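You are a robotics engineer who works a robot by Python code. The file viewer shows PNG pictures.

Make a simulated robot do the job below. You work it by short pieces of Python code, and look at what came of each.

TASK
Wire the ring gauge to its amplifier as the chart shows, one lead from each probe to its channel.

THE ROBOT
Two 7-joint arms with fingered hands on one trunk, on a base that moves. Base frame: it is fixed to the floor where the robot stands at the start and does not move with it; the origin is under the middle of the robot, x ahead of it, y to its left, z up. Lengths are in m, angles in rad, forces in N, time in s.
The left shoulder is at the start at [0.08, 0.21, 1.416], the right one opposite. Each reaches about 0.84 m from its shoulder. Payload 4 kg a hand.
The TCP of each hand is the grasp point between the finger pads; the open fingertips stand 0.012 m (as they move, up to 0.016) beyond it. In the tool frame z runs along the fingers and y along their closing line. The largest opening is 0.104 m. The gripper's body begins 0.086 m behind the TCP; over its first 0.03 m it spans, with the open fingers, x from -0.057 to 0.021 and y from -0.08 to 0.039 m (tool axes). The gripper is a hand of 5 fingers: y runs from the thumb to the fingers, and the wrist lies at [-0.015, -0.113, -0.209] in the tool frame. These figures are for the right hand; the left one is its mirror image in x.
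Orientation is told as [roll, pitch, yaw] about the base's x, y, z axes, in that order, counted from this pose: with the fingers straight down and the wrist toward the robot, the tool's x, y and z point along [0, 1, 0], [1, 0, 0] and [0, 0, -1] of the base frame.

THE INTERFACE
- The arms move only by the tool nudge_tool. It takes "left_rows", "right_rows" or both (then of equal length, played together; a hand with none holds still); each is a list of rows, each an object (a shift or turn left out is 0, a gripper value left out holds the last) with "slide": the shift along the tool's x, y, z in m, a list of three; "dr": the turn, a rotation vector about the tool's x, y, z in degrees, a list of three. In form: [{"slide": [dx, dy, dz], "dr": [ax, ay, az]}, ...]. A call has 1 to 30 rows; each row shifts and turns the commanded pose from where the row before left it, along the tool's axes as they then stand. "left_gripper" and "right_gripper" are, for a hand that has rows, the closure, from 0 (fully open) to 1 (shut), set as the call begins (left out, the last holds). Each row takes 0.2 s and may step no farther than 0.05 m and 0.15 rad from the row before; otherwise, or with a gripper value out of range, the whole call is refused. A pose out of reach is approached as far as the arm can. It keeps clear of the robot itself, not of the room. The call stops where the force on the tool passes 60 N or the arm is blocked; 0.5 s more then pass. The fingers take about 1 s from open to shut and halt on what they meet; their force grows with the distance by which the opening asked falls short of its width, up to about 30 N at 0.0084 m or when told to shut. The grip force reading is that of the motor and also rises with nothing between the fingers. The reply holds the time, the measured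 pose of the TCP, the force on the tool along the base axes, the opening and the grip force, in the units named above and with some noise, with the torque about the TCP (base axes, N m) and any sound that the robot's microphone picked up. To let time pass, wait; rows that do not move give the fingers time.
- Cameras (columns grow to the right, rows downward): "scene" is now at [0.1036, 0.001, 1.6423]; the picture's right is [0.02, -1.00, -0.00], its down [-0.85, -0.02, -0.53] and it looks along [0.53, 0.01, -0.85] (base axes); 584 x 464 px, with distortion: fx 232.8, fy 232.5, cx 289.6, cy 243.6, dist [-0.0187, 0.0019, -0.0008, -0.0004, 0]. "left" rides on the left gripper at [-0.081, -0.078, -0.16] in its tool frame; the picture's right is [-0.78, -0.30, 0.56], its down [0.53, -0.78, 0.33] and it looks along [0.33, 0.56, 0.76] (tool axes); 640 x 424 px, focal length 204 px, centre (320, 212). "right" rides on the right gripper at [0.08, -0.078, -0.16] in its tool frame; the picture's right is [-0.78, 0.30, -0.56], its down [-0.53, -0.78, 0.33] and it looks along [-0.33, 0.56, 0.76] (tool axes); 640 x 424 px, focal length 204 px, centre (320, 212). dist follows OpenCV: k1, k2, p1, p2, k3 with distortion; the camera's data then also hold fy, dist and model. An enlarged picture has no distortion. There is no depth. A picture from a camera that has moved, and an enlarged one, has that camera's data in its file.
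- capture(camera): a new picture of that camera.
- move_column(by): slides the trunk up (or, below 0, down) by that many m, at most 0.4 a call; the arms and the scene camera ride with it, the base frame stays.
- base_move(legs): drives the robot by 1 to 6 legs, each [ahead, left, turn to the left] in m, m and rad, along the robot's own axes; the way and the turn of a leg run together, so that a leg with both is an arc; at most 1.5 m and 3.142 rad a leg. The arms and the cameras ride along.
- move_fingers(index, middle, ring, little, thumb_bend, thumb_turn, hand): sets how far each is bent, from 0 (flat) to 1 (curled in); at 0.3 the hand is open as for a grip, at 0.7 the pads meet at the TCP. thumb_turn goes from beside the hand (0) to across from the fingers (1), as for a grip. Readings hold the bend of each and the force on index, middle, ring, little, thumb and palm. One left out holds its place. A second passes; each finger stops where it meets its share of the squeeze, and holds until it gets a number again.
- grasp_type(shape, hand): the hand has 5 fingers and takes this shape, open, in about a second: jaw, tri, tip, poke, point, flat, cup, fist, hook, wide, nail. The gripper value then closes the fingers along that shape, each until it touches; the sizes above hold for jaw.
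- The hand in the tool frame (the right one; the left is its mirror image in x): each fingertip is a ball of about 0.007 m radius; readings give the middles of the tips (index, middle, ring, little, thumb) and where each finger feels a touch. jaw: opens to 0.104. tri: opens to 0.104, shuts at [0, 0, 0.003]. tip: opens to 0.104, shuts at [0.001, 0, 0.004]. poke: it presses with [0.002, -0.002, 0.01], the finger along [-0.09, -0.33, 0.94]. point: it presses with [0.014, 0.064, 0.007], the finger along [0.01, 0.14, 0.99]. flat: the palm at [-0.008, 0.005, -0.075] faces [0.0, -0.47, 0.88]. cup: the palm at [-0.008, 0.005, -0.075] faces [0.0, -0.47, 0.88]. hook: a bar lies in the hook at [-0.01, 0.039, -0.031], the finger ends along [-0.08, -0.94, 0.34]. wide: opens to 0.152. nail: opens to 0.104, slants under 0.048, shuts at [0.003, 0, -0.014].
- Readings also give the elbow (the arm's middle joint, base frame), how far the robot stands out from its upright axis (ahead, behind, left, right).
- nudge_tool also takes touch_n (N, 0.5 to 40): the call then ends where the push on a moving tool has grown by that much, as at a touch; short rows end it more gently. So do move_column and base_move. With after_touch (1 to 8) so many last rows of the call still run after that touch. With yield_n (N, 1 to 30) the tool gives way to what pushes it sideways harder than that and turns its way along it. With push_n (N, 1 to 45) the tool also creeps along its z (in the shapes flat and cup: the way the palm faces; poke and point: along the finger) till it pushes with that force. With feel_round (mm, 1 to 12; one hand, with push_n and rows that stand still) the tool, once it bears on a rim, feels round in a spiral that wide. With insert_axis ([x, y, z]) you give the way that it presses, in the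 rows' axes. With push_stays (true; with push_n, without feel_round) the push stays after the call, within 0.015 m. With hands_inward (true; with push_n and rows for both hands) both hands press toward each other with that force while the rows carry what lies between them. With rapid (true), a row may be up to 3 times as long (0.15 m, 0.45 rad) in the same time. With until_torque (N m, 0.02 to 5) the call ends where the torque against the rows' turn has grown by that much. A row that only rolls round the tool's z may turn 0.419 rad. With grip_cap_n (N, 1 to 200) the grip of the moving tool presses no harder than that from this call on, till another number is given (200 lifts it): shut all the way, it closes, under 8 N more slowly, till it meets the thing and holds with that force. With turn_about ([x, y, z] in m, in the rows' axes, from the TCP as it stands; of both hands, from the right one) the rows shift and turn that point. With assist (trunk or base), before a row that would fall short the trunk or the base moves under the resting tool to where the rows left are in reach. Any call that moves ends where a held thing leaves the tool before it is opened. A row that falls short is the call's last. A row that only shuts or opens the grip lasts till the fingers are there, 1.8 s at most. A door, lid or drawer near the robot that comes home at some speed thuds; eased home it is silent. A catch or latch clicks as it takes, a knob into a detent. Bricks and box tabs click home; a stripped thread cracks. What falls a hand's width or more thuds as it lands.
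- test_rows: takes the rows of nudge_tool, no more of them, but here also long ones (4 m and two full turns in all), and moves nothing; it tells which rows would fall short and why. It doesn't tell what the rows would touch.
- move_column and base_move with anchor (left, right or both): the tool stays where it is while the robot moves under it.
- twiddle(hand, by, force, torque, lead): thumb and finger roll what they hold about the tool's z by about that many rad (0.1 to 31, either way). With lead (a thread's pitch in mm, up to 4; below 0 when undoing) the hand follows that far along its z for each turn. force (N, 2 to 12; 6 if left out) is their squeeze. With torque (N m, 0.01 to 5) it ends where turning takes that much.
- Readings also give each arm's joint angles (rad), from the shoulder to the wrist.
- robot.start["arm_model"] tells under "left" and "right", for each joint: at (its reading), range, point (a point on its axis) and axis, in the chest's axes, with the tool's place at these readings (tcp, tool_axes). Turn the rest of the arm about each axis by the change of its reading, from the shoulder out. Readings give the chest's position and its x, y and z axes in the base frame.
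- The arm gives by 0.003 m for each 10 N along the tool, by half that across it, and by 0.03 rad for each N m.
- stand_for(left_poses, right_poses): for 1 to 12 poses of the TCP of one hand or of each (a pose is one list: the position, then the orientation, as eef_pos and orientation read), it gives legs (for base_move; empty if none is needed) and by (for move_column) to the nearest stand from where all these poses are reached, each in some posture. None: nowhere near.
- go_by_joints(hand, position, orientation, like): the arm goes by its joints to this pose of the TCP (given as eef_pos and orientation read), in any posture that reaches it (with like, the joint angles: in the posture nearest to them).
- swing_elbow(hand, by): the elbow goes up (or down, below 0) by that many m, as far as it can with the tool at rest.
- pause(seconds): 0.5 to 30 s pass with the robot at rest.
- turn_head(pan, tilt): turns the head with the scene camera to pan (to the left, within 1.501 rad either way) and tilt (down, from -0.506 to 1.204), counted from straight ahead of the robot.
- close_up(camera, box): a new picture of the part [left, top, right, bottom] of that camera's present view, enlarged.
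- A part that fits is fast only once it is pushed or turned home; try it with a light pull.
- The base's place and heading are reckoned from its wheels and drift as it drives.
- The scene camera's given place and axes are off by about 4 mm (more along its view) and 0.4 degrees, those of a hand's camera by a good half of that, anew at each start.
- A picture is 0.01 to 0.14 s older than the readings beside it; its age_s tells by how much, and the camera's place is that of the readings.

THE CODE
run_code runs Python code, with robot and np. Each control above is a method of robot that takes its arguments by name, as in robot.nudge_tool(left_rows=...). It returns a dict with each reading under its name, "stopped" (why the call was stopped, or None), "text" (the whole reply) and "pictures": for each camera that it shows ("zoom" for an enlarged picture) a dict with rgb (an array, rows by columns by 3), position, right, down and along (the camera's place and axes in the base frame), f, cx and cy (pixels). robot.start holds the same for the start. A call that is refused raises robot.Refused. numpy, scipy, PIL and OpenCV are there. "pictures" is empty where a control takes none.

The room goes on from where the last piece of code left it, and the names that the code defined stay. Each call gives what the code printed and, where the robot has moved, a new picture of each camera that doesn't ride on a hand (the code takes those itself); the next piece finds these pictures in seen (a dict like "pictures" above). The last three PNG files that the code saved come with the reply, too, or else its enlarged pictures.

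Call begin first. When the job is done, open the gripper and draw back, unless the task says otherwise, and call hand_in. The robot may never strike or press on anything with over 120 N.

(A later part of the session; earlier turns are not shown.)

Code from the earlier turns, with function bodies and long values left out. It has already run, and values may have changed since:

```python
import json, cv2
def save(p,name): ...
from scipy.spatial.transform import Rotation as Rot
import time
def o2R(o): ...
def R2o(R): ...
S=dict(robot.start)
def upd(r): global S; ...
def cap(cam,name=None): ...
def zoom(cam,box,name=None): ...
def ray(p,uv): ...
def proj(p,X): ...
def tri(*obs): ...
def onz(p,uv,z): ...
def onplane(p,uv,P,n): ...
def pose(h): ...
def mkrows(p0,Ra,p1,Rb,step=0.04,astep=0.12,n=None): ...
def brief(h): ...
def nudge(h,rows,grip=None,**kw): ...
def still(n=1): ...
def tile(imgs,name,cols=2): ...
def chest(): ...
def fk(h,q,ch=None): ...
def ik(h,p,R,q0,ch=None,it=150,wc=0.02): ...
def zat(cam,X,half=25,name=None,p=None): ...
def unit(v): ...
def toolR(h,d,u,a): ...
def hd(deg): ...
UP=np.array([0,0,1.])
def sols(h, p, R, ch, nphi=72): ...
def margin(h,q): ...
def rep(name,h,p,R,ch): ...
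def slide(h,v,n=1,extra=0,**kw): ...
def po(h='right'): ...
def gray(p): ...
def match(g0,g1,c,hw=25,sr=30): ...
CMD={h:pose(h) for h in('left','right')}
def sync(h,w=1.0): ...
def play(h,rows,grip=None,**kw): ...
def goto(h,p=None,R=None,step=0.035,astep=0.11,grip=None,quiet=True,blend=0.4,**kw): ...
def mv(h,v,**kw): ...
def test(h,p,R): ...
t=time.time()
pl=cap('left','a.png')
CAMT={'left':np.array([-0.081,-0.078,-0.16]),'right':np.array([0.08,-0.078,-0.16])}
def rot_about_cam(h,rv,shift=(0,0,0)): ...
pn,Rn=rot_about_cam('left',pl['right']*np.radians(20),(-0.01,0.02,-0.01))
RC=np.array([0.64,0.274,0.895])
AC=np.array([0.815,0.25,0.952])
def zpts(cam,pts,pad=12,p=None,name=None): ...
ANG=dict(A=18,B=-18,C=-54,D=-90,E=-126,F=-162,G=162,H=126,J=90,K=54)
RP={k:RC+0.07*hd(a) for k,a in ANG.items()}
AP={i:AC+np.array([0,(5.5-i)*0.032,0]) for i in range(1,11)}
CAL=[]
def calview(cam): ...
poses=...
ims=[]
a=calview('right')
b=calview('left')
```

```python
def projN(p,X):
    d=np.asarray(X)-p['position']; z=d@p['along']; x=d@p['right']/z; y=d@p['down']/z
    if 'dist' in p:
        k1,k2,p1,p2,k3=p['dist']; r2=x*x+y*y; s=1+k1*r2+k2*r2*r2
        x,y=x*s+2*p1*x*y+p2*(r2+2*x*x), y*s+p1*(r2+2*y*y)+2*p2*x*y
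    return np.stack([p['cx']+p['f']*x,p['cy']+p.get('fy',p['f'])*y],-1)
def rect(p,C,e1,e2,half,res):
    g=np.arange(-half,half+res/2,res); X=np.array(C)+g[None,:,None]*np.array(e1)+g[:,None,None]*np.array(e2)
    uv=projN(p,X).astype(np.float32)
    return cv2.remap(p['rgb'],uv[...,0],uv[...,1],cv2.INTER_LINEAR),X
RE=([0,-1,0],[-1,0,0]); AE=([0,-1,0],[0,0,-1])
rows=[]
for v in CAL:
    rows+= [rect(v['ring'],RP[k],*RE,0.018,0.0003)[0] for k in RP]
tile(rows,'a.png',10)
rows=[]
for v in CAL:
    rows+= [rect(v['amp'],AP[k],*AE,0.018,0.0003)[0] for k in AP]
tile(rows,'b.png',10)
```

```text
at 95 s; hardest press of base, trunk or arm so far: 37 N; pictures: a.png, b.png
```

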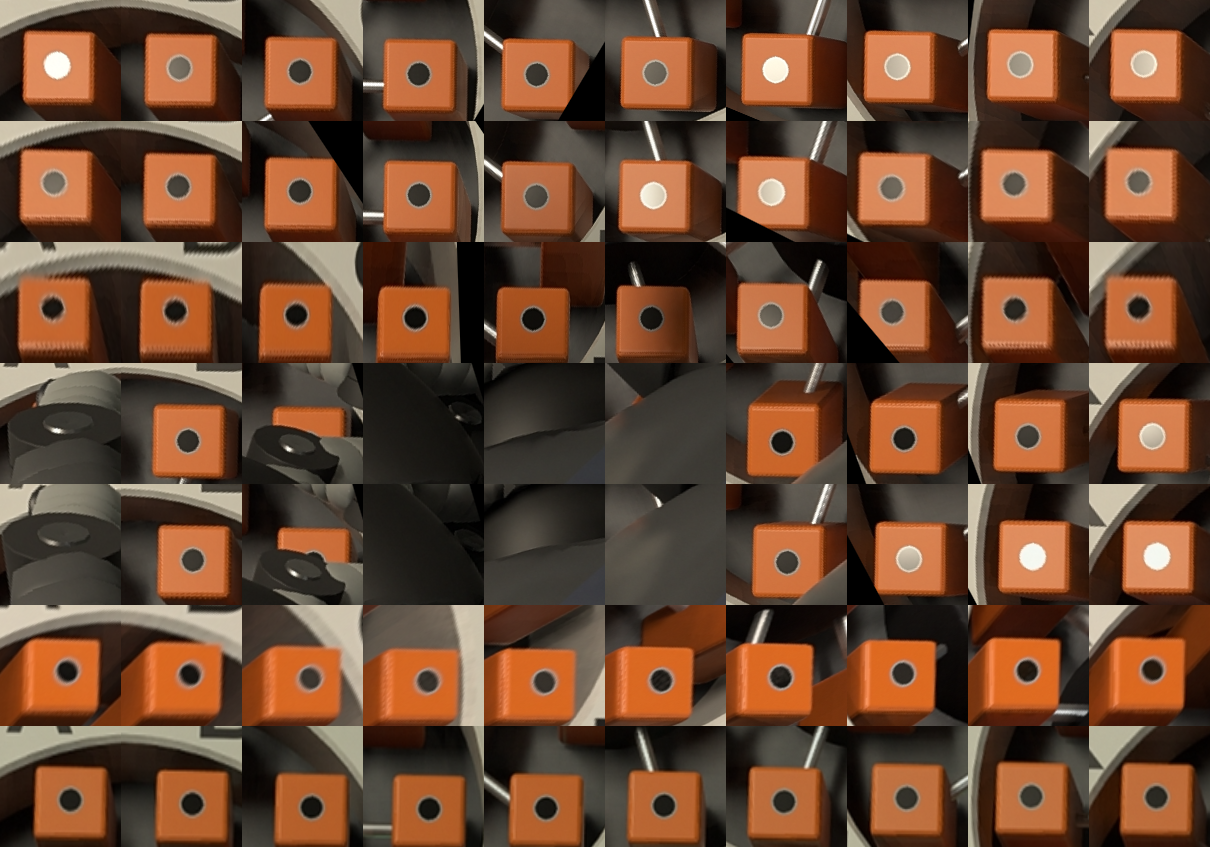

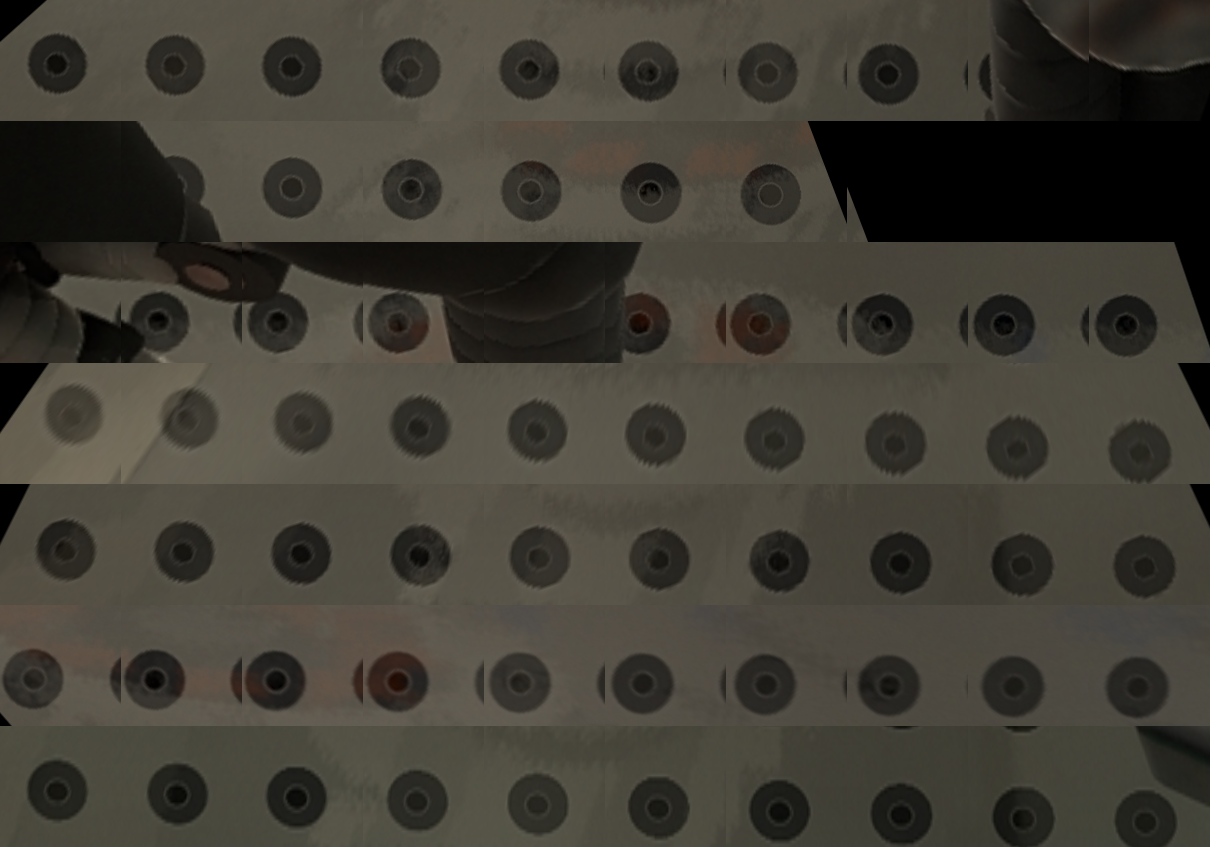

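```python
from scipy.optimize import least_squares
from scipy.ndimage import gaussian_filter, map_coordinates
def disc_fit(g,r,c0=None,sr=None):
    # dark disc of radius r px on brighter ground; returns centre, score(frac of good edge), radius
    g=gaussian_filter(g.astype(np.float32),1.2); gy,gx=np.gradient(g); m=np.hypot(gx,gy); s=np.percentile(m,90)+0.3
    nx,ny=gx/(m+0.5*s),gy/(m+0.5*s)
    R=int(r+3); yy,xx=np.mgrid[-R:R+1,-R:R+1]; rr=np.hypot(xx,yy)+1e-6; w=np.exp(-0.5*((rr-r)/1.2)**2); w/=w.sum()
    sc=cv2.filter2D(nx,-1,(w*xx/rr).astype(np.float32),borderType=cv2.BORDER_CONSTANT)+cv2.filter2D(ny,-1,(w*yy/rr).astype(np.float32),borderType=cv2.BORDER_CONSTANT)
    H=g.shape[0]; yy,xx=np.mgrid[:H,:H]
    if sr: sc[np.hypot(xx-H//2,yy-H//2)>sr]=-1
    j,i=np.unravel_index(sc.argmax(),sc.shape); c=np.array([i,j],float); th=np.linspace(0,2*np.pi,48,endpoint=False); D=np.c_[np.cos(th),np.sin(th)]; rf=r
    for it in range(2):
        t=np.arange(-3,3.01,0.25)+rf; P=c+D[:,None]*t[None,:,None]
        e=map_coordinates(gx,[P[...,1],P[...,0]],order=1)*D[:,:1]+map_coordinates(gy,[P[...,1],P[...,0]],order=1)*D[:,1:]
        k=e.argmax(1); ok=(k>0)&(k<len(t)-1)&(e.max(1)>0.35*np.median(e.max(1)))
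        if ok.sum()<12: return c,0,r
        Q=P[np.arange(48),k][ok]
        s_=least_squares(lambda x:np.hypot(*(Q-x[:2]).T)-x[2],[*c,rf],loss='cauchy',f_scale=0.5); c=s_.x[:2]; rf=s_.x[2]
    return c,float((np.abs(s_.fun)<0.9).sum()/48),rf
def find_sock(p,C,kind,sr=0.014):
    res=0.0002 if kind=='ring' else 0.0003; r=0.0038 if kind=='ring' else 0.0089
    E=RE if kind=='ring' else AE; half=round((sr+r+0.002)/res)*res
    im,X=rect(p,C,*E,half,res); im=im.astype(np.float32)
    g=(im[...,0]-im[...,2]) if kind=='ring' else im.mean(2)
    c,sc,rf=disc_fit(g,r/res,sr=sr/res); n=im.shape[0]//2
    Xc=np.array(C)+(c[0]-n)*res*np.array(E[0])+(c[1]-n)*res*np.array(E[1])
    return projN(p,Xc),sc,rf*res,Xc
OBS=[]
for vi,v in enumerate(CAL):
    s=''
    for k in RP:
        uv,sc,rf,_=find_sock(v['ring'],RP[k],'ring'); s+=f'{k}:{sc:.1f} '
        if sc>0.6 and abs(rf-0.0038)<0.0005: OBS.append((vi,'ring',k,uv))
    for k in AP:
        uv,sc,rf,_=find_sock(v['amp'],AP[k],'amp',0.015); s+=f'{k}:{sc:.1f} '
        if sc>0.7 and abs(rf-0.0089)<0.0006: OBS.append((vi,'amp',k,uv))
    print(vi,v['cam'],s)
def corr(p,x):
    # x: translation and rotation in camera axes
    Rc=np.array([p['right'],p['down'],p['along']]).T
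    U,_,Vt=np.linalg.svd(Rc); Rc=U@Vt
    q=dict(p); q['position']=p['position']+Rc@x[:3]; R2=Rc@Rot.from_rotvec(x[3:6]).as_matrix()
    q['right'],q['down'],q['along']=R2.T; return q
def smap(x):
    rp={k:np.array(x[:3])+x[3]*hd(a+np.degrees(x[4])) for k,a in ANG.items()}
    ap={i:np.array(x[5:8])+(5.5-i)*x[8]*hd(90+np.degrees(x[9])) for i in range(1,11)}
    return rp,ap
cams=['right','left','scene']; NV=len(CAL)
def resid(x):
    rp,ap=smap(x); out=[]; PP={}
    for vi,v in enumerate(CAL):
        c=x[10+6*cams.index(v['cam']):][:6]+x[28+6*vi:][:6]
        PP[vi,'ring']=corr(v['ring'],c); PP[vi,'amp']=corr(v['amp'],c)
    for vi,kind,k,uv in OBS:
        p=PP[vi,kind]; out+=list((projN(p,(rp if kind=='ring' else ap)[k])-uv)/0.5)
    pri=np.r_[np.tile([0.002]*3+[0.004]*3,2),[0.004]*3+[0.007]*3,np.tile([0.0007]*3+[0.002]*3,NV)]
    return np.r_[out,x[10:]/pri]
x0=np.r_[RC,0.07,0,AC,0.032,0,np.zeros(18+6*NV)]
sol=least_squares(resid,x0,loss='soft_l1',f_scale=2,x_scale=0.001); x=sol.x
print('map',x[:10]); print('cams',x[10:28].reshape(3,6)*1000); print(x[28:].reshape(-1,6)*1000)
print('rms px',np.sqrt(np.mean(sol.fun[:2*len(OBS)]**2))*0.5,len(OBS),np.abs(sol.fun).max()*0.5)
cov=np.linalg.inv(sol.jac.T@sol.jac); print('sd',np.sqrt(np.diag(cov))[:28]*1000)
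```

```text
0 right A:0.9 B:1.0 C:1.0 D:1.0 E:1.0 F:1.0 G:1.0 H:1.0 J:1.0 K:1.0 1:1.0 2:1.0 3:1.0 4:1.0 5:0.9 6:1.0 7:1.0 8:1.0 9:0.2 10:0.4 
1 right A:1.0 B:1.0 C:1.0 D:1.0 E:1.0 F:1.0 G:1.0 H:1.0 J:1.0 K:1.0 1:0.4 2:0.5 3:1.0 4:1.0 5:1.0 6:1.0 7:1.0 8:0.0 9:0.0 10:0.0 
2 right A:0.9 B:0.8 C:1.0 D:1.0 E:1.0 F:1.0 G:1.0 H:1.0 J:1.0 K:0.8 1:0.4 2:0.8 3:0.8 4:0.9 5:0.2 6:0.7 7:0.9 8:1.0 9:1.0 10:1.0 
3 right A:0.4 B:1.0 C:0.5 D:0.5 E:0.4 F:0.3 G:1.0 H:1.0 J:1.0 K:1.0 1:0.8 2:0.7 3:0.7 4:0.6 5:0.8 6:0.8 7:0.9 8:0.8 9:0.8 10:0.8 
4 right A:0.2 B:1.0 C:0.4 D:0.4 E:0.4 F:0.4 G:1.0 H:1.0 J:1.0 K:1.0 1:0.8 2:0.9 3:0.9 4:0.9 5:0.9 6:1.0 7:0.9 8:1.0 9:0.9 10:0.9 
5 left A:1.0 B:1.0 C:1.0 D:1.0 E:1.0 F:1.0 G:1.0 H:1.0 J:1.0 K:1.0 1:1.0 2:1.0 3:1.0 4:1.0 5:1.0 6:1.0 7:1.0 8:1.0 9:1.0 10:1.0 
6 scene A:1.0 B:1.0 C:1.0 D:1.0 E:1.0 F:1.0 G:1.0 H:1.0 J:1.0 K:1.0 1:1.0 2:0.9 3:1.0 4:0.9 5:1.0 6:0.9 7:1.0 8:0.9 9:0.9 10:0.8 
map [ 0.6362  0.2749  0.8955  0.0704 -0.0227  0.8187  0.2551  0.9443  0.0322 -0.0226]
cams [[ 0.1358  0.9751  0.818  -2.1784 -4.451   2.6616]
 [-0.7748 -0.5517  0.1438 -2.4625  1.8093 -0.6456]
 [-1.1054  1.3714 -0.0624  3.5409 -1.5675 -3.1106]]
[[ 0.6883 -0.0716 -0.4942 -0.5346 -0.5795  0.7535]
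 [-0.4359 -0.5787  0.6656  1.4217 -0.8811 -0.65  ]
 [ 0.0773  0.4974 -0.6662 -1.1075  1.154  -0.5129]
 [-0.0511 -0.3936 -0.2816  0.8196 -0.92   -0.3729]
 [-0.2135  0.709   1.0514 -1.1114  0.2499  1.5098]
 [-0.0934 -0.067   0.0176 -0.5949  0.4439 -0.161 ]
 [-0.0335  0.0414 -0.0019  0.2809 -0.1272 -0.2484]]
rms px 0.1028735357160838 119 0.751015733280405
sd [0.6692 0.5407 1.1732 0.2443 1.6801 1.0632 0.5925 1.0875 0.1135 1.9624 0.6314 0.4692 1.0044 1.4131 1.2117 1.5225 0.9837 1.3323 1.2446 2.0767 2.1387 2.0368
 1.7613 2.0537 2.2127 3.0203 2.7549 2.4653]
at 95 s; hardest press of base, trunk or arm so far: 37 N; pictures: none, as the robot has not moved
```

```python
def resid2(x): return np.r_[resid(x),(x[3]-0.07)/0.00005,(x[8]-0.032)/0.00003]
sol=least_squares(resid2,x,loss='soft_l1',f_scale=2,x_scale=0.001); x=sol.x; XCAL=x.copy()
print('map',x[:10]); print('cams',x[10:28].reshape(3,6)*1000)
RP,AP=smap(x); CC={c:x[10+6*i:16+6*i].copy() for i,c in enumerate(cams)}
AYAW=np.degrees(x[9]); AD=hd(AYAW); RC=x[:3].copy()
AE=(list(-hd(90+AYAW)),[0,0,-1])
def cap(cam,name=None):
    p=corr(robot.capture(camera=cam)['pictures'][cam],CC[cam]); p['cam']=cam
    if name: save(p,name)
    return p
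def zoom(cam,box,name=None):
    p=corr(robot.close_up(camera=cam,box=[int(b) for b in box])['pictures']['zoom'],CC[cam]); p['cam']=cam
    if name: save(p,name)
    return p
# hand sample spheres in the right tool frame (x,y,z,r)
HS=np.array([[0,0.016,0.003,0.008],[0,-0.016,0.003,0.008],[0.003,0.032,-0.015,0.012],[0.005,0.035,-0.05,0.014],[0.003,-0.037,-0.015,0.013],[0.0,-0.035,-0.05,0.022],
 [-0.01,0.0,-0.045,0.01],[-0.03,0.0,-0.055,0.012],[-0.04,0.005,-0.065,0.012],[-0.045,0.015,-0.08,0.014],[-0.035,-0.02,-0.10,0.025],[0,-0.02,-0.10,0.025],[-0.015,-0.06,-0.14,0.042],[-0.015,-0.113,-0.209,0.055],[0.08,-0.078,-0.16,0.028],[0.04,-0.09,-0.18,0.015]])
def boxd(P,lo,hi):
    d=np.maximum(np.maximum(np.array(lo)-P,P-np.array(hi)),0); return np.linalg.norm(d,axis=-1)
ENV=dict(table=([0.445,-0.36,0.8],[1.04,0.88,0.85]),amp=([0.816,0.08,0.85],[1.0,0.43,1.01]),chart=([0.66,0.425,0.85],[0.85,0.85,1.12]),wall=([0.2,-0.6,0],[2,-0.39,2]),ring=([0.52,0.16,0.85],[0.755,0.39,0.895]))
def clear(h,p,R,skip=0):
    H=HS[skip:].copy()
    if h=='left': H[:,0]*=-1
    P=p+H[:,:3]@R.T
    return {k:float((boxd(P,*b)-H[:,3]).min()) for k,b in ENV.items()}
def pathrows(h,W,step=0.035,astep=0.11):
    p0,Ra=CMD[h]; rows=[]; cl={}
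    for p,R in W:
        p=p0 if p is None else np.array(p,float); R=Ra if R is None else np.array(R,float)
        if R.shape==(3,): R=o2R(R)
        rr=mkrows(p0,Ra,p,R,step,astep); rows+=rr; rv=Rot.from_matrix(Ra.T@R).as_rotvec()
        for t in np.linspace(0,1,len(rr)+1):
            c=clear(h,p0+(p-p0)*t,Ra@Rot.from_rotvec(rv*t).as_matrix())
            for k in c: cl[k]=min(cl.get(k,9),c[k])
        p0,Ra=p,R
    return rows,cl
def path(h,W,step=0.035,astep=0.11,dry=False,minc=0.002,grip=None,**kw):
    rows,cl=pathrows(h,W,step,astep)
    tr,_=pathrows(h,W,0.15,0.45) if len(rows)>30 else (rows,0)
    t=robot.test_rows(**{h+'_rows':tr[:30]})['text'].split('\n')[0]
    bad=min(cl.values())<minc or not t.startswith('every row')
    if dry or bad:
        print(t[:400],{k:round(v,3) for k,v in cl.items()})
        if dry: return not bad
        raise RuntimeError('path not safe')
    for i in range(0,len(rows),30):
        r=play(h,rows[i:i+30],grip,**kw)
        if r['stopped']: raise RuntimeError('stopped')
    sync(h,0.4)
    return r
def st(h='right'): print(brief(h),'\n   q',S[h+'_joint angles'],'elbow',S[h+'_elbow'])
sync('right'); p,R=CMD['right']; q=np.array(S['right_joint angles'])
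ax=fk('right',q)[3][6]; print(ax)
W=[([0.62,0.08,1.15],R)]
for a in(1.0,2.0,3.0): W.append(([0.62,0.08,1.15],Rot.from_rotvec(ax*a).as_matrix()@R))
for w in W: print(R2o(w[1]))
path('right',W,dry=True)
```

```text
map [ 0.6359  0.2744  0.8969  0.07   -0.0228  0.8171  0.2548  0.9454  0.032  -0.0227]
cams [[ 0.4515  1.1517  1.2435 -2.2176 -4.3974  2.6786]
 [-0.3412 -2.2511  1.3185 -2.3477  1.816  -0.5777]
 [-1.1376  1.2681  3.1519  3.372  -1.4654 -3.0808]]
[ 0.6415 -0.036  -0.7662]
[ 0.532  0.143 -0.743]
[ 0.8926  0.679  -1.3851]
[ 0.5663  1.2853 -2.463 ]
[-0.9297  0.9831  1.6178]
right hand would fall short: row 1, 2, 3, 4, 5 (row 1: the arm would meet the robot's body; short by 0.107 m and 0.0 rad; another posture of the arm reaches the last pose; with assist the robot looks for a place from which the rows are in reach) {'table': 0.186, 'amp': 0.159, 'chart': 0.274, 'wall': 0.361, 'ring': 0.15}
at 95 s; hardest press of base, trunk or arm so far: 37 N; pictures: scene
```

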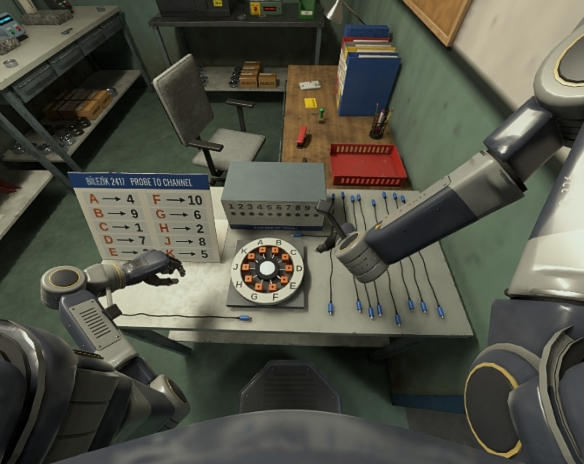

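```python
def jW(h,qs,n=4):
    q0=np.array(S[h+'_joint angles']); W=[]; E=[]
    for q1 in qs:
        q1=np.array(q1,float)
        for t in np.linspace(0,1,n+1)[1:]:
            p,R,pts,_=fk(h,q0+(q1-q0)*t); W.append((p,R)); E.append(pts[3])
        q0=q1
    return W,np.array(E)
q=np.array(S['right_joint angles']); qa=q.copy(); qa[6]=-1.0
qb,err,pts=ik('right',np.array([0.62,0.08,1.08]),o2R([0,0,0.4]),[0.84,0.749,-1.492,1.831,0.552,-1.201,0.367]); print(qb,err,pts[3])
W,E=jW('right',[qa,qb])
for w,e in zip(W,E): print(w[0],R2o(w[1]),e)
print(path('right',W,dry=True))
```

```text
[ 0.9737  1.1362 -1.5908  2.1028  0.7684 -1.2693  0.7143] 8.020230334115982e-08 [ 0.403  -0.2463  1.2227]
[0.6413 0.1103 1.0628] [ 0.7529  0.3852 -1.0716] [ 0.5249 -0.0917  1.4791]
[0.6537 0.1008 1.0736] [ 0.8964  0.6803 -1.3846] [ 0.5249 -0.0917  1.4791]
[0.6609 0.0845 1.0804] [ 0.9248  0.9994 -1.75  ] [ 0.5249 -0.0917  1.4791]
[0.6611 0.0655 1.0814] [ 0.5679  1.2871 -2.4655] [ 0.5249 -0.0917  1.4791]
[0.6319 0.0646 1.0534] [-0.6686  1.0755  2.121 ] [ 0.5246 -0.1482  1.4174]
[0.6101 0.0722 1.0426] [-0.6915  0.6095  1.5166] [ 0.5009 -0.1982  1.3519]
[0.6046 0.0823 1.0518] [-0.4286  0.211   0.9988] [ 0.458  -0.233   1.2859]
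[0.62 0.08 1.08] [0.  0.  0.4] [ 0.403  -0.2463  1.2227]
every row is in reach {'table': 0.168, 'amp': 0.156, 'chart': 0.28, 'wall': 0.349, 'ring': 0.136}
True
at 95 s; hardest press of base, trunk or arm so far: 37 N; pictures: scene
```

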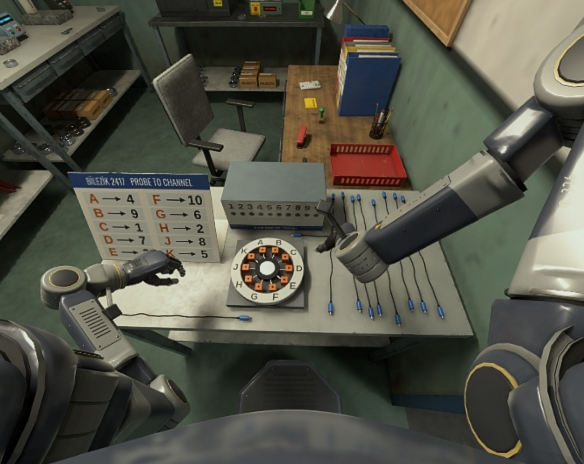

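```python
path('right',W[:6]); st(); path('right',W[6:]); st()
def ampR(roll,a): return toolR('right',AD,np.cos(np.radians(roll))*UP-np.sin(np.radians(roll))*hd(90+AYAW),a)
for i in(1,4,7,10):
    for roll in(0,20,40):
        print(i,roll,end=' '); path('right',[([0.66,0.15,1.08],[0,0,-0.6]),(AP[i]-0.06*AD+[0,0,0.03],ampR(roll,35)),(AP[i]-0.018*AD,None)],dry=True,step=0.08,astep=0.25)
```

```text
right p=[0.6062 0.0699 1.0439] o=[-0.686  0.603  1.514] F=[0.2, -0.2, 0.0] M=[0.0, -0.02, 0.02] gap=0.0299 gf=0.1 ff=[0.0, 0.1, 0.0, 0.1, 0.0, 0.0] t=102.4 
   q [0.831, 0.89, -1.695, 2.135, 0.45, -1.529, -0.721] elbow [0.4088, -0.1981, 1.1583]
right p=[0.6186 0.0793 1.0803] o=[ 0.001 -0.001  0.399] F=[0.1, 0.9, -0.3] M=[0.02, 0.0, -0.02] gap=0.0299 gf=0.1 ff=[0.0, 0.0, 0.0, 0.1, 0.1, 0.1] t=106.1 
   q [0.801, 0.539, -1.108, 2.121, 0.469, -1.641, 0.22] elbow [0.3577, -0.1289, 1.0841]
1 0 right hand would fall short: row 9, 10 (row 9: joint 4 at its end (1 is at the shoulder); short by 0.054 m and 0.227 rad; no clear posture reaches the last pose from here; it does with the base 0.141 m ahead and 0.141 to the left; with assist the robot looks for a place from which the rows are in reach) {'table': 0.085, 'amp': 0.004, 'chart': -0.055, 'wall': 0.357, 'ring': 0.06}
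1 20 right hand would fall short: row 10, 11 (row 10: joint 4 at its end (1 is at the shoulder); short by 0.014 m and 0.052 rad; no clear posture reaches the last pose from here; it does with the base 0.071 m ahead and 0.071 to the left; with assist the robot looks for a place from which the rows are in reach) {'table': 0.08, 'amp': 0.004, 'chart': -0.039, 'wall': 0.357, 'ring': 0.054}
1 40 every row is in reach {'table': 0.074, 'amp': 0.004, 'chart': -0.008, 'wall': 0.357, 'ring': 0.045}
4 0 right hand would fall short: row 10 (row 10: joint 4 at its end (1 is at the shoulder); short by 0.045 m and 0.0 rad; the last pose is in reach with the trunk moved by -0.15 m; with assist the robot looks for a place from which the rows are in reach) {'table': 0.085, 'amp': 0.006, 'chart': -0.049, 'wall': 0.357, 'ring': 0.059}
4 20 every row is in reach {'table': 0.08, 'amp': 0.006, 'chart': 0.015, 'wall': 0.357, 'ring': 0.053}
4 40 every row is in reach {'table': 0.074, 'amp': 0.006, 'chart': 0.084, 'wall': 0.357, 'ring': 0.044}
7 0 every row is in reach {'table': 0.085, 'amp': 0.008, 'chart': 0.047, 'wall': 0.357, 'ring': 0.057}
7 20 every row is in reach {'table': 0.08, 'amp': 0.008, 'chart': 0.11, 'wall': 0.357, 'ring': 0.052}
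7 40 every row is in reach {'table': 0.074, 'amp': 0.008, 'chart': 0.177, 'wall': 0.357, 'ring': 0.042}
10 0 every row is in reach {'table': 0.085, 'amp': 0.01, 'chart': 0.143, 'wall': 0.357, 'ring': 0.062}
10 20 every row is in reach {'table': 0.08, 'amp': 0.01, 'chart': 0.177, 'wall': 0.357, 'ring': 0.068}
10 40 every row is in reach {'table': 0.074, 'amp': 0.01, 'chart': 0.177, 'wall': 0.357, 'ring': 0.073}
at 106 s; hardest press of base, trunk or arm so far: 37 N; pictures: scene
```

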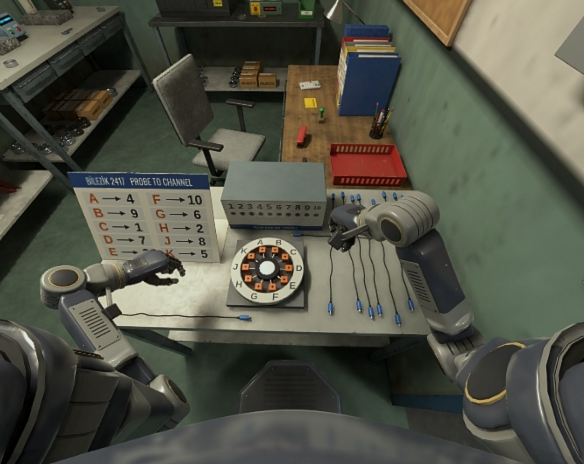

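```python
from scipy.spatial import ConvexHull
from scipy import ndimage as ndi
PR,PL,PIN=0.007,0.025,0.010
def blueness(rgb):
    f=cv2.GaussianBlur(rgb.astype(np.float32),(0,0),0.8)
    return (f[...,2]-f[...,0])/(f[...,2]+f[...,0]+25)
def bmask(rgb,thr=0.24):
    f=rgb.astype(np.float32); return (blueness(rgb)>thr)&(f[...,1]>f[...,0])
def perp(d):
    a=np.cross(d,[0,0,1.]) if abs(d[2])<0.9 else np.cross(d,[1.,0,0]); a=unit(a); return a,np.cross(d,a)
TH=np.linspace(0,2*np.pi,40,endpoint=False)
def cyl(c,d,r=None,L=None):
    r=r or PR; L=L or PL; a,b=perp(d); ring=r*(np.cos(TH)[:,None]*a+np.sin(TH)[:,None]*b)
    return np.vstack([c+d*L/2+ring,c-d*L/2+ring])
def sdist(p,c,d,pts,r=None,L=None):
    E=ConvexHull(projN(p,cyl(c,d,r,L))).equations
    return (pts@E[:,:2].T+E[:,2]).max(1)
def contour(p,c,d,margin=0.006,n=160):
    m=bmask(p['rgb']); lab,N=ndi.label(m); s=p['f']/((c-p['position'])@p['along'])
    hull=cv2.convexHull(projN(p,cyl(c,d)).astype(np.float32))
    M=np.zeros(m.shape,np.uint8); cv2.fillConvexPoly(M,hull.round().astype(np.int32),1)
    Md=cv2.distanceTransform(1-M,cv2.DIST_L2,3)<margin*s
    keep=np.zeros(m.shape,bool); ov=ndi.sum(M,lab,range(1,N+1)) if N else []
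    if N==0 or max(ov)==0:
        ov=ndi.sum(Md,lab,range(1,N+1)) if N else []
        if N==0 or max(ov)==0: return np.zeros((0,2))
    for i in range(N):
        if ov[i]>0.12*max(ov): keep|=lab==i+1
    keep=ndi.binary_fill_holes(keep)
    cs,_=cv2.findContours(keep.astype(np.uint8),cv2.RETR_EXTERNAL,cv2.CHAIN_APPROX_NONE)
    P=np.vstack([k[:,0] for k in cs]); H,W=m.shape
    P=P[Md[P[:,1],P[:,0]]&(P[:,0]>0)&(P[:,1]>0)&(P[:,0]<W-1)&(P[:,1]<H-1)].astype(float)
    return P[::max(1,len(P)//n)]
def draw(p,c,d,extra=(),col=(255,255,0),im=None):
    im=p['rgb'].copy() if im is None else im
    hull=cv2.convexHull(projN(p,cyl(c,d)).astype(np.float32))
    cv2.polylines(im,[(hull*16).round().astype(np.int32)],True,col,1,cv2.LINE_AA,4)
    t=projN(p,c+d*(PL/2+PIN)); cv2.circle(im,tuple((t*16).round().astype(int).tolist()),32,(255,0,0),1,cv2.LINE_AA,4)
    for X in extra:
        t=projN(p,X); cv2.drawMarker(im,tuple(t.round().astype(int).tolist()),(0,255,0),cv2.MARKER_CROSS,9,1)
    return im
def fitplug(views,c0,d0,prior=None,free_size=False,margin=0.008):
    c,d=np.array(c0,float),unit(d0)
    for it in range(2):
        cons=[contour(p,c,d,margin if it==0 else 0.003) for p in views]; a,b=perp(d); cb,db=c.copy(),d.copy()
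        def un(x): return cb+x[:3]*0.001,unit(db+a*x[3]*0.05+b*x[4]*0.05),(PR+x[5]*0.001 if free_size else None),(PL+x[6]*0.001 if free_size else None)
        def res(x,fs):
            cc,dd,r,L=un(x); out=[]
            for p,P in zip(views,cons):
                if len(P)<5: continue
                e=sdist(p,cc,dd,P,r,L)+0.5
                f=np.where(e>0,3*fs,fs); out.append(np.sign(e)*f*np.sqrt(np.log1p((e/f)**2))/1.0*np.sqrt(40/max(len(P),40)))
            if prior: out.append(np.atleast_1d(prior(cc,dd)))
            out.append(x*0.01)
            return np.concatenate(out)
        x=np.zeros(7 if free_size else 5)
        for fs in ((8,3,1.0) if it==0 else (2,0.8)): x=least_squares(res,x,args=(fs,),max_nfev=30,diff_step=None).x
        c,d,r,L=un(x)
    q=[round(float((np.abs(sdist(p,c,d,P,r,L)+0.5)<1.5).mean()),2) if len(P) else 0 for p,P in zip(views,cons)]
    if free_size: print('size',r,L)
    return c,d,q
ZT=0.851
def blobs(p,z=None,amin=6):
    m=bmask(p['rgb']); lab,N=ndi.label(m); out=[]
    for i in range(1,N+1):
        yy,xx=np.nonzero(lab==i)
        if len(xx)<amin: continue
        X=onz(p,(xx.mean(),yy.mean()),z or ZT+PR); s=p['f']/((X-p['position'])@p['along'])
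        A=len(xx)/s**2*1e6
        if 0.4<X[0]<1.05 and -0.4<X[1]<0.9 and 80<A<900: out.append((X,A))
    return out
def pickR(phi,a,roll=0): 
    return toolR('right',hd(phi),np.cos(np.radians(roll))*UP+np.sin(np.radians(roll))*hd(phi-90),a)
zs=zoom('scene',[310,260,460,345],'a.png')
for X,A in blobs(zs): print(X,round(A))
```

```text
[ 0.5248 -0.1789  0.858 ] 345
[ 0.5225 -0.0151  0.858 ] 318
[0.5161 0.0744 0.858 ] 316
[ 0.5104 -0.0797  0.858 ] 193
[ 0.5097 -0.0719  0.858 ] 130
[ 0.5025 -0.0489  0.858 ] 329
[ 0.4801 -0.1269  0.858 ] 334
at 106 s; hardest press of base, trunk or arm so far: 37 N; pictures: a.png
```

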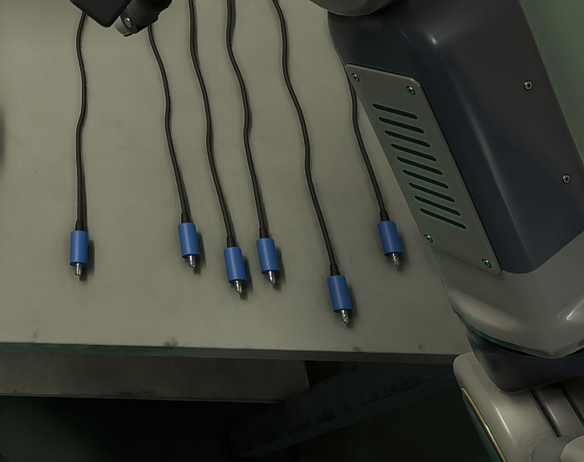

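```python
def bmask(rgb,thr=0.2):
    f=rgb.astype(np.float32); m=((blueness(rgb)>thr)&(f[...,1]>f[...,0])&(f[...,2]>f[...,1]+4)).astype(np.uint8)
    return cv2.morphologyEx(m,cv2.MORPH_CLOSE,np.ones((3,3),np.uint8))>0
c0=np.array([0.4801,-0.1269,0.858]); Rp=pickR(180,35)
path('right',[([0.55,-0.03,1.0],[0,0,1.0]),(c0+[0,0,0.05],Rp)]); st()
p=cap('right','a.png'); zr=zat('right',c0,36,None,p); zs=zat('scene',c0,39)
t=time.time(); c,d,q=fitplug([zr,zs],c0,hd(180),free_size=True); print(c,d,q,time.time()-t)
tile([draw(zr,c,d),draw(zs,c,d)],'b.png')
```

```text
right p=[ 0.4793 -0.1272  0.9083] o=[0.612 0.002 1.57 ] F=[0.2, -0.3, 1.0] M=[0.0, 0.01, -0.02] gap=0.0299 gf=0.0 ff=[0.0, 0.0, 0.0, 0.0, 0.1, 0.1] t=109.9 
   q [1.244, 0.853, -1.534, 1.068, 1.531, -1.871, -1.447] elbow [0.3197, -0.2312, 1.1482]
size 0.006830293309907263 0.025303976046362284
[ 0.48   -0.1268  0.8582] [-0.9991  0.0402 -0.0117] [0.58, 0.67] 0.5341141223907471
at 110 s; hardest press of base, trunk or arm so far: 37 N; pictures: scene, a.png, b.png
```

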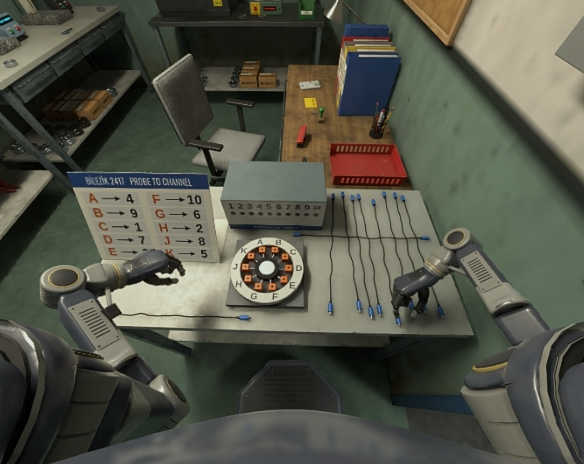

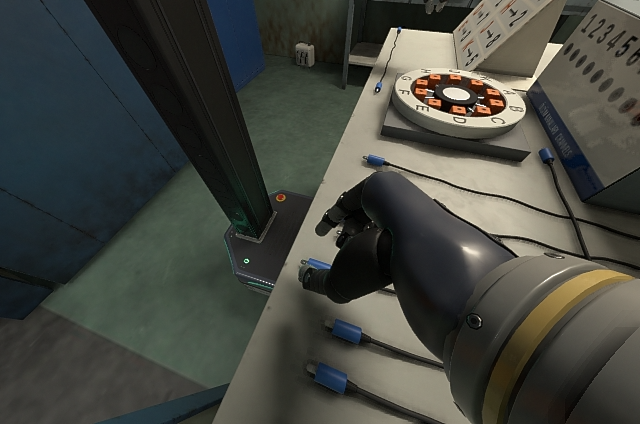

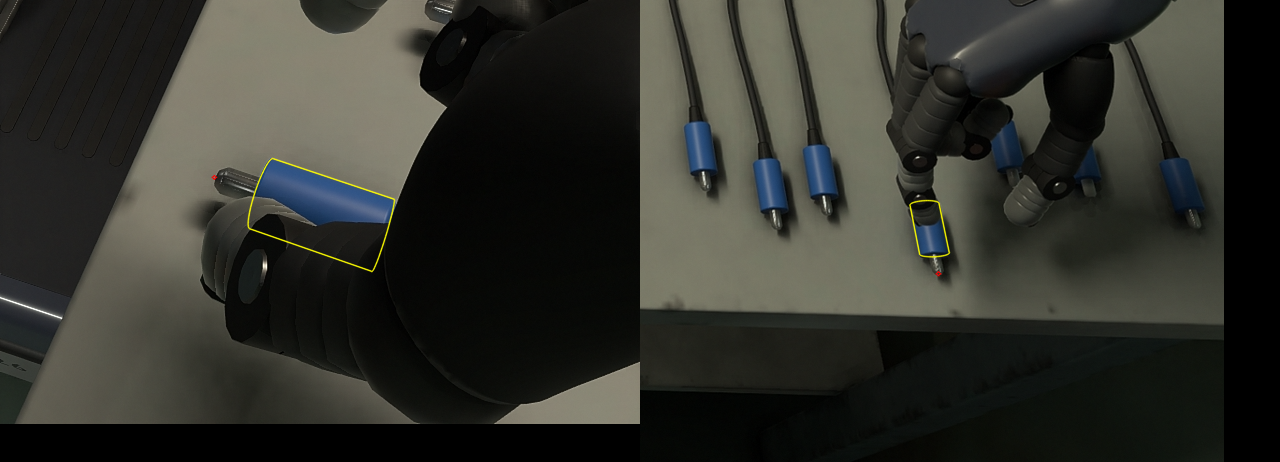

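```python
def tips(h='right'):
    T=np.array(S[h+'_fingertips']); return T[0],T[4]
phi=np.degrees(np.arctan2(d[1],d[0])); Rp=pickR(phi,35); dd=hd(phi)
FT=np.array([0,0,0.0032])
tgt=c-0.002*dd-Rp@FT
goto('right',tgt+[0,0,0.012],Rp,grip=0.76,step=0.02); play('right',still(2)); st()
r=goto('right',tgt+[0,0,-0.004],Rp,step=0.002,touch_n=2.5); st(); print(tgt, tips())
print(r['text'][:300])
p=cap('right'); zr=zat('right',c,36,None,p); zs=zat('scene',c,39)
tile([draw(zr,c,d),draw(zs,c,d)],'b.png')
```

```text
right p=[ 0.4851 -0.1264  0.8724] o=[ 0.607 -0.002  1.539] F=[0.2, 0.0, -0.4] M=[0.01, 0.02, -0.02] gap=0.0237 gf=0.0 ff=[0.0, 0.0, 0.0, 0.1, 0.0, 0.0] t=111.2 
   q [1.189, 0.812, -1.522, 0.929, 1.501, -1.799, -1.525] elbow [0.3283, -0.218, 1.1418]
STOPPED: stopped in row 7 (right hand): the force on the tool changed by as much as was asked; the commanded pose now lies on the row's line, as far along as the tool got
right p=[ 0.4826 -0.128   0.8629] o=[0.611 0.    1.53 ] F=[0.1, -0.2, 0.4] M=[-0.02, 0.0, 0.01] gap=0.0247 gf=0.0 ff=[0.0, 0.0, 0.0, 0.0, 0.4, 0.0] t=113.1 
   q [1.178, 0.803, -1.518, 0.897, 1.494, -1.785, -1.541] elbow [0.3303, -0.2164, 1.1374]
[ 0.4839 -0.127   0.8608] (array([0.0005, 0.0192, 0.004 ]), array([-0.0003, -0.0197,  0.0022]))
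clock: 113.1
left_eef_pos: [0.5657, 0.5125, 0.9723]
left_orientation: [-0.084, -0.277, -0.735]
left_contact_force: [-0.4, -0.6, -0.1]
left_moment: [-0.01, 0.01, 0.0]
left_finger_gap: 0.0115
left_gripper_force: 0.1
left_shape: tip
left_bend: [0.66, 0.93, 0.95, 0.96, 0.66, 1.0]
left_finger forces: [0.
at 113 s; hardest press of base, trunk or arm so far: 37 N; pictures: scene, b.png
```

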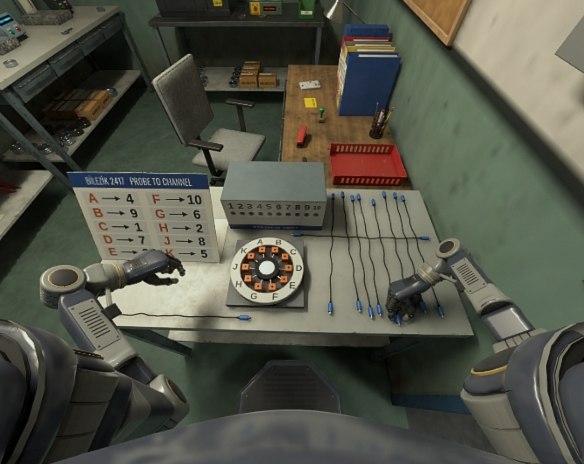

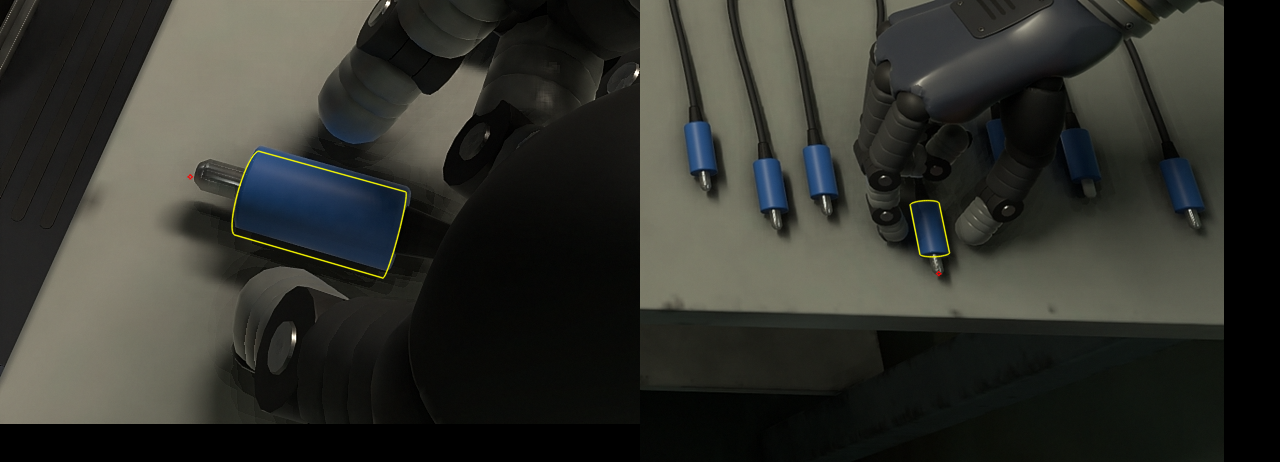

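```python
r=play('right',still(3),grip=1.0,grip_cap_n=15); st(); print(tips()); print([ (k,v) for k,v in r.items() if 'touch' in k or 'sound' in k or 'feel' in k])
za=zat('right',c,36)
mv('right',[0,0,0.03],step=0.006); st(); print(tips())
P,R=pose('right'); p=cap('right'); zr=zat('right',P,36,None,p); zs=zat('scene',P,39)
c1,d1,q=fitplug([zr,zs],P+R@FT+0.002*dd,dd); print('in tool',R.T@(c1-P),R.T@d1,q)
tile([za['rgb'],draw(zr,c1,d1),draw(zs,c1,d1)],'b.png')
```

```text
right p=[ 0.4839 -0.1264  0.8643] o=[ 0.61  -0.003  1.529] F=[-0.6, -0.4, 5.6] M=[0.03, -0.02, 0.05] gap=0.0087 gf=6.3 ff=[14.7, 0.1, 0.0, 0.0, 11.8, 0.0] t=114.6 
   q [1.178, 0.803, -1.517, 0.897, 1.496, -1.789, -1.541] elbow [0.3313, -0.2176, 1.1375]
(array([0.0056, 0.0072, 0.0042]), array([-0.0032, -0.0096,  0.002 ]))
[('right_touch', [[0.0032, 0.0052, 0.0056], None, None, None, [-0.0019, -0.005, 0.0037]])]
STOPPED: stopped in row 4 (right hand): the held thing left the tool; the commanded pose is now the measured one
right p=[ 0.484  -0.1274  0.8759] o=[ 0.61  -0.002  1.526] F=[0.8, 0.2, 0.5] M=[-0.01, -0.03, 0.0] gap=0.0001 gf=11.7 ff=[0.1, 0.1, 0.0, 0.1, 0.0, 0.0] t=116.4 
   q [1.199, 0.81, -1.508, 0.944, 1.494, -1.813, -1.511] elbow [0.3251, -0.2181, 1.1377]
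(array([0.0022, 0.0025, 0.0043]), array([-0.0002, -0.0093,  0.0043]))
in tool [-0.0058 -0.0012  0.0181] [ 0.818  -0.1076  0.565 ] [0.5, 0.57]
at 116 s; hardest press of base, trunk or arm so far: 37 N; pictures: scene, b.png
```

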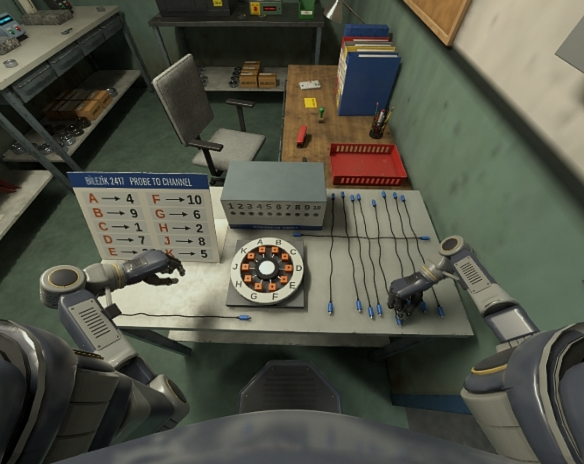

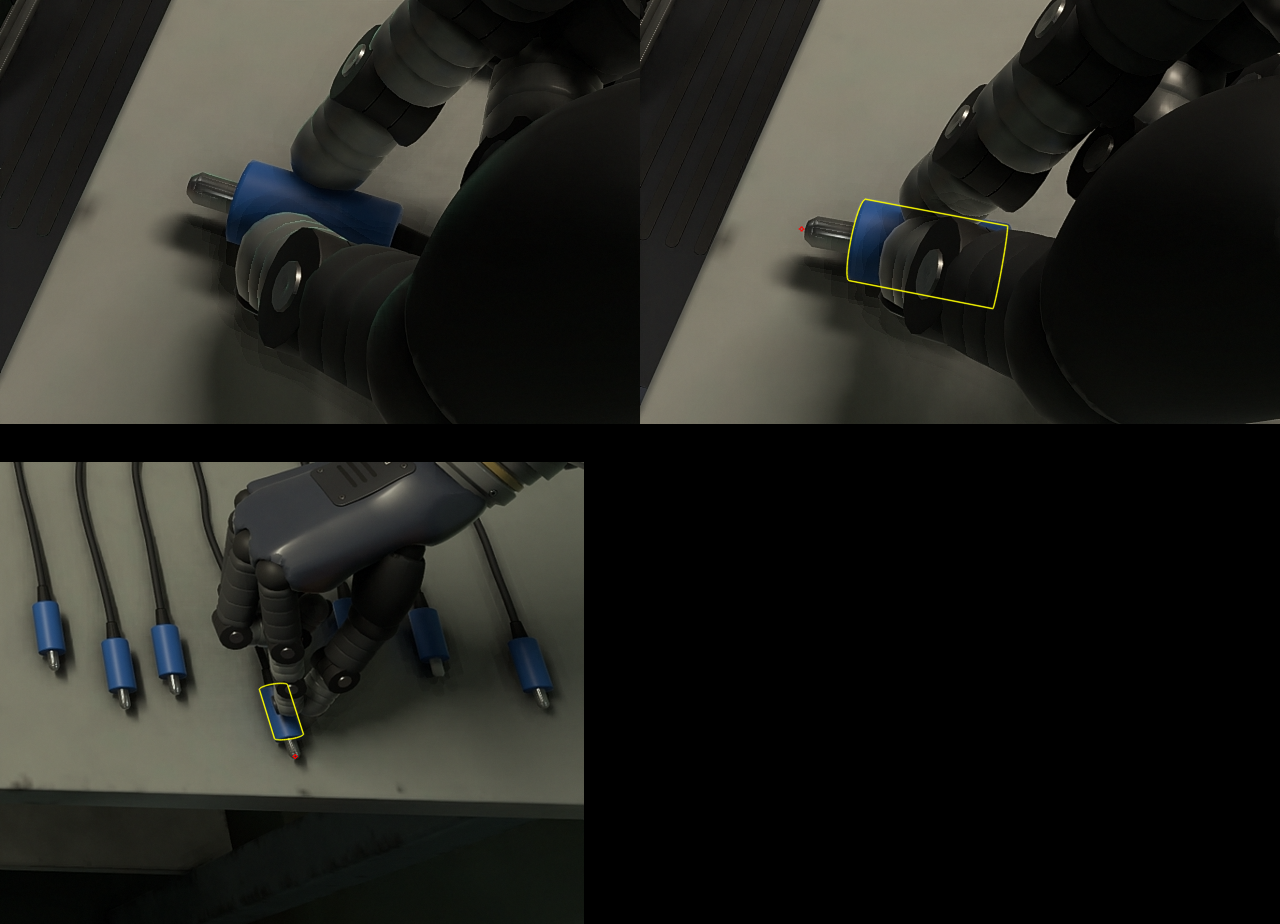

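```python
def table_prior(c,d): return [(c[2]-(ZT+PR))/0.0007,d[2]/0.02]
mv('right',[0,0,0.02],grip=0.76); upd(robot.grasp_type(shape='nail',hand='right')); play('right',still(2),grip=0.76); st(); print(tips())
p=cap('right'); zr=zat('right',c,36,None,p); zs=zat('scene',c,39)
c,d,q=fitplug([zr,zs],c,d,table_prior); print(c,d,q)
phi=np.degrees(np.arctan2(d[1],d[0])); Rp=pickR(phi,30); dd=hd(phi)
FN=np.array([0.002,0,-0.0147]); tgt=c-0.001*dd-Rp@FN
goto('right',tgt+[0,0,0.012],Rp,step=0.02); play('right',still(1))
r=goto('right',tgt+[0,0,-0.004],Rp,step=0.002,touch_n=3); st(); print(tgt, tips(), r.get('right_touch'))
P,R=pose('right'); print('tips z',[(P+R@t)[2] for t in tips()])
p=cap('right'); zr=zat('right',c,36,None,p); zs=zat('scene',c,39)
tile([draw(zr,c,d),draw(zs,c,d)],'b.png')
```

```text
right p=[ 0.4838 -0.1261  0.894 ] o=[0.609 0.    1.528] F=[0.1, -0.4, 0.7] M=[-0.03, 0.0, 0.01] gap=0.0246 gf=0.1 ff=[0.0, 0.1, 0.0, 0.0, 0.0, 0.0] t=120.2 
   q [1.23, 0.822, -1.497, 1.018, 1.501, -1.852, -1.461] elbow [0.3218, -0.2197, 1.1408]
(array([ 0.0025,  0.0196, -0.0143]), array([ 0.002 , -0.0197, -0.0143]))
[ 0.4785 -0.1281  0.8576] [-0.9972 -0.0747  0.0084] [0.53, 0.86]
STOPPED: stopped in row 9 (right hand): the force on the tool changed by as much as was asked; the commanded pose now lies on the row's line, as far along as the tool got
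right p=[ 0.474 -0.129  0.846] o=[0.522 0.001 1.645] F=[-0.2, 0.7, 1.8] M=[0.03, -0.04, 0.0] gap=0.0252 gf=0.0 ff=[0.1, 1.6, 0.1, 0.0, 0.0, 0.0] t=123.6 
   q [1.22, 0.764, -1.545, 0.951, 1.405, -1.758, -1.662] elbow [0.3178, -0.2079, 1.1291]
[ 0.4739 -0.1284  0.8438] (array([ 0.0015,  0.0196, -0.014 ]), array([ 0.002 , -0.0197, -0.0143])) [None, [-0.0106, 0.0014, -0.0237], None, None, None]
tips z [np.float64(0.8588638473154431), np.float64(0.8594125015501868)]
at 124 s; hardest press of base, trunk or arm so far: 37 N; pictures: scene, b.png
```

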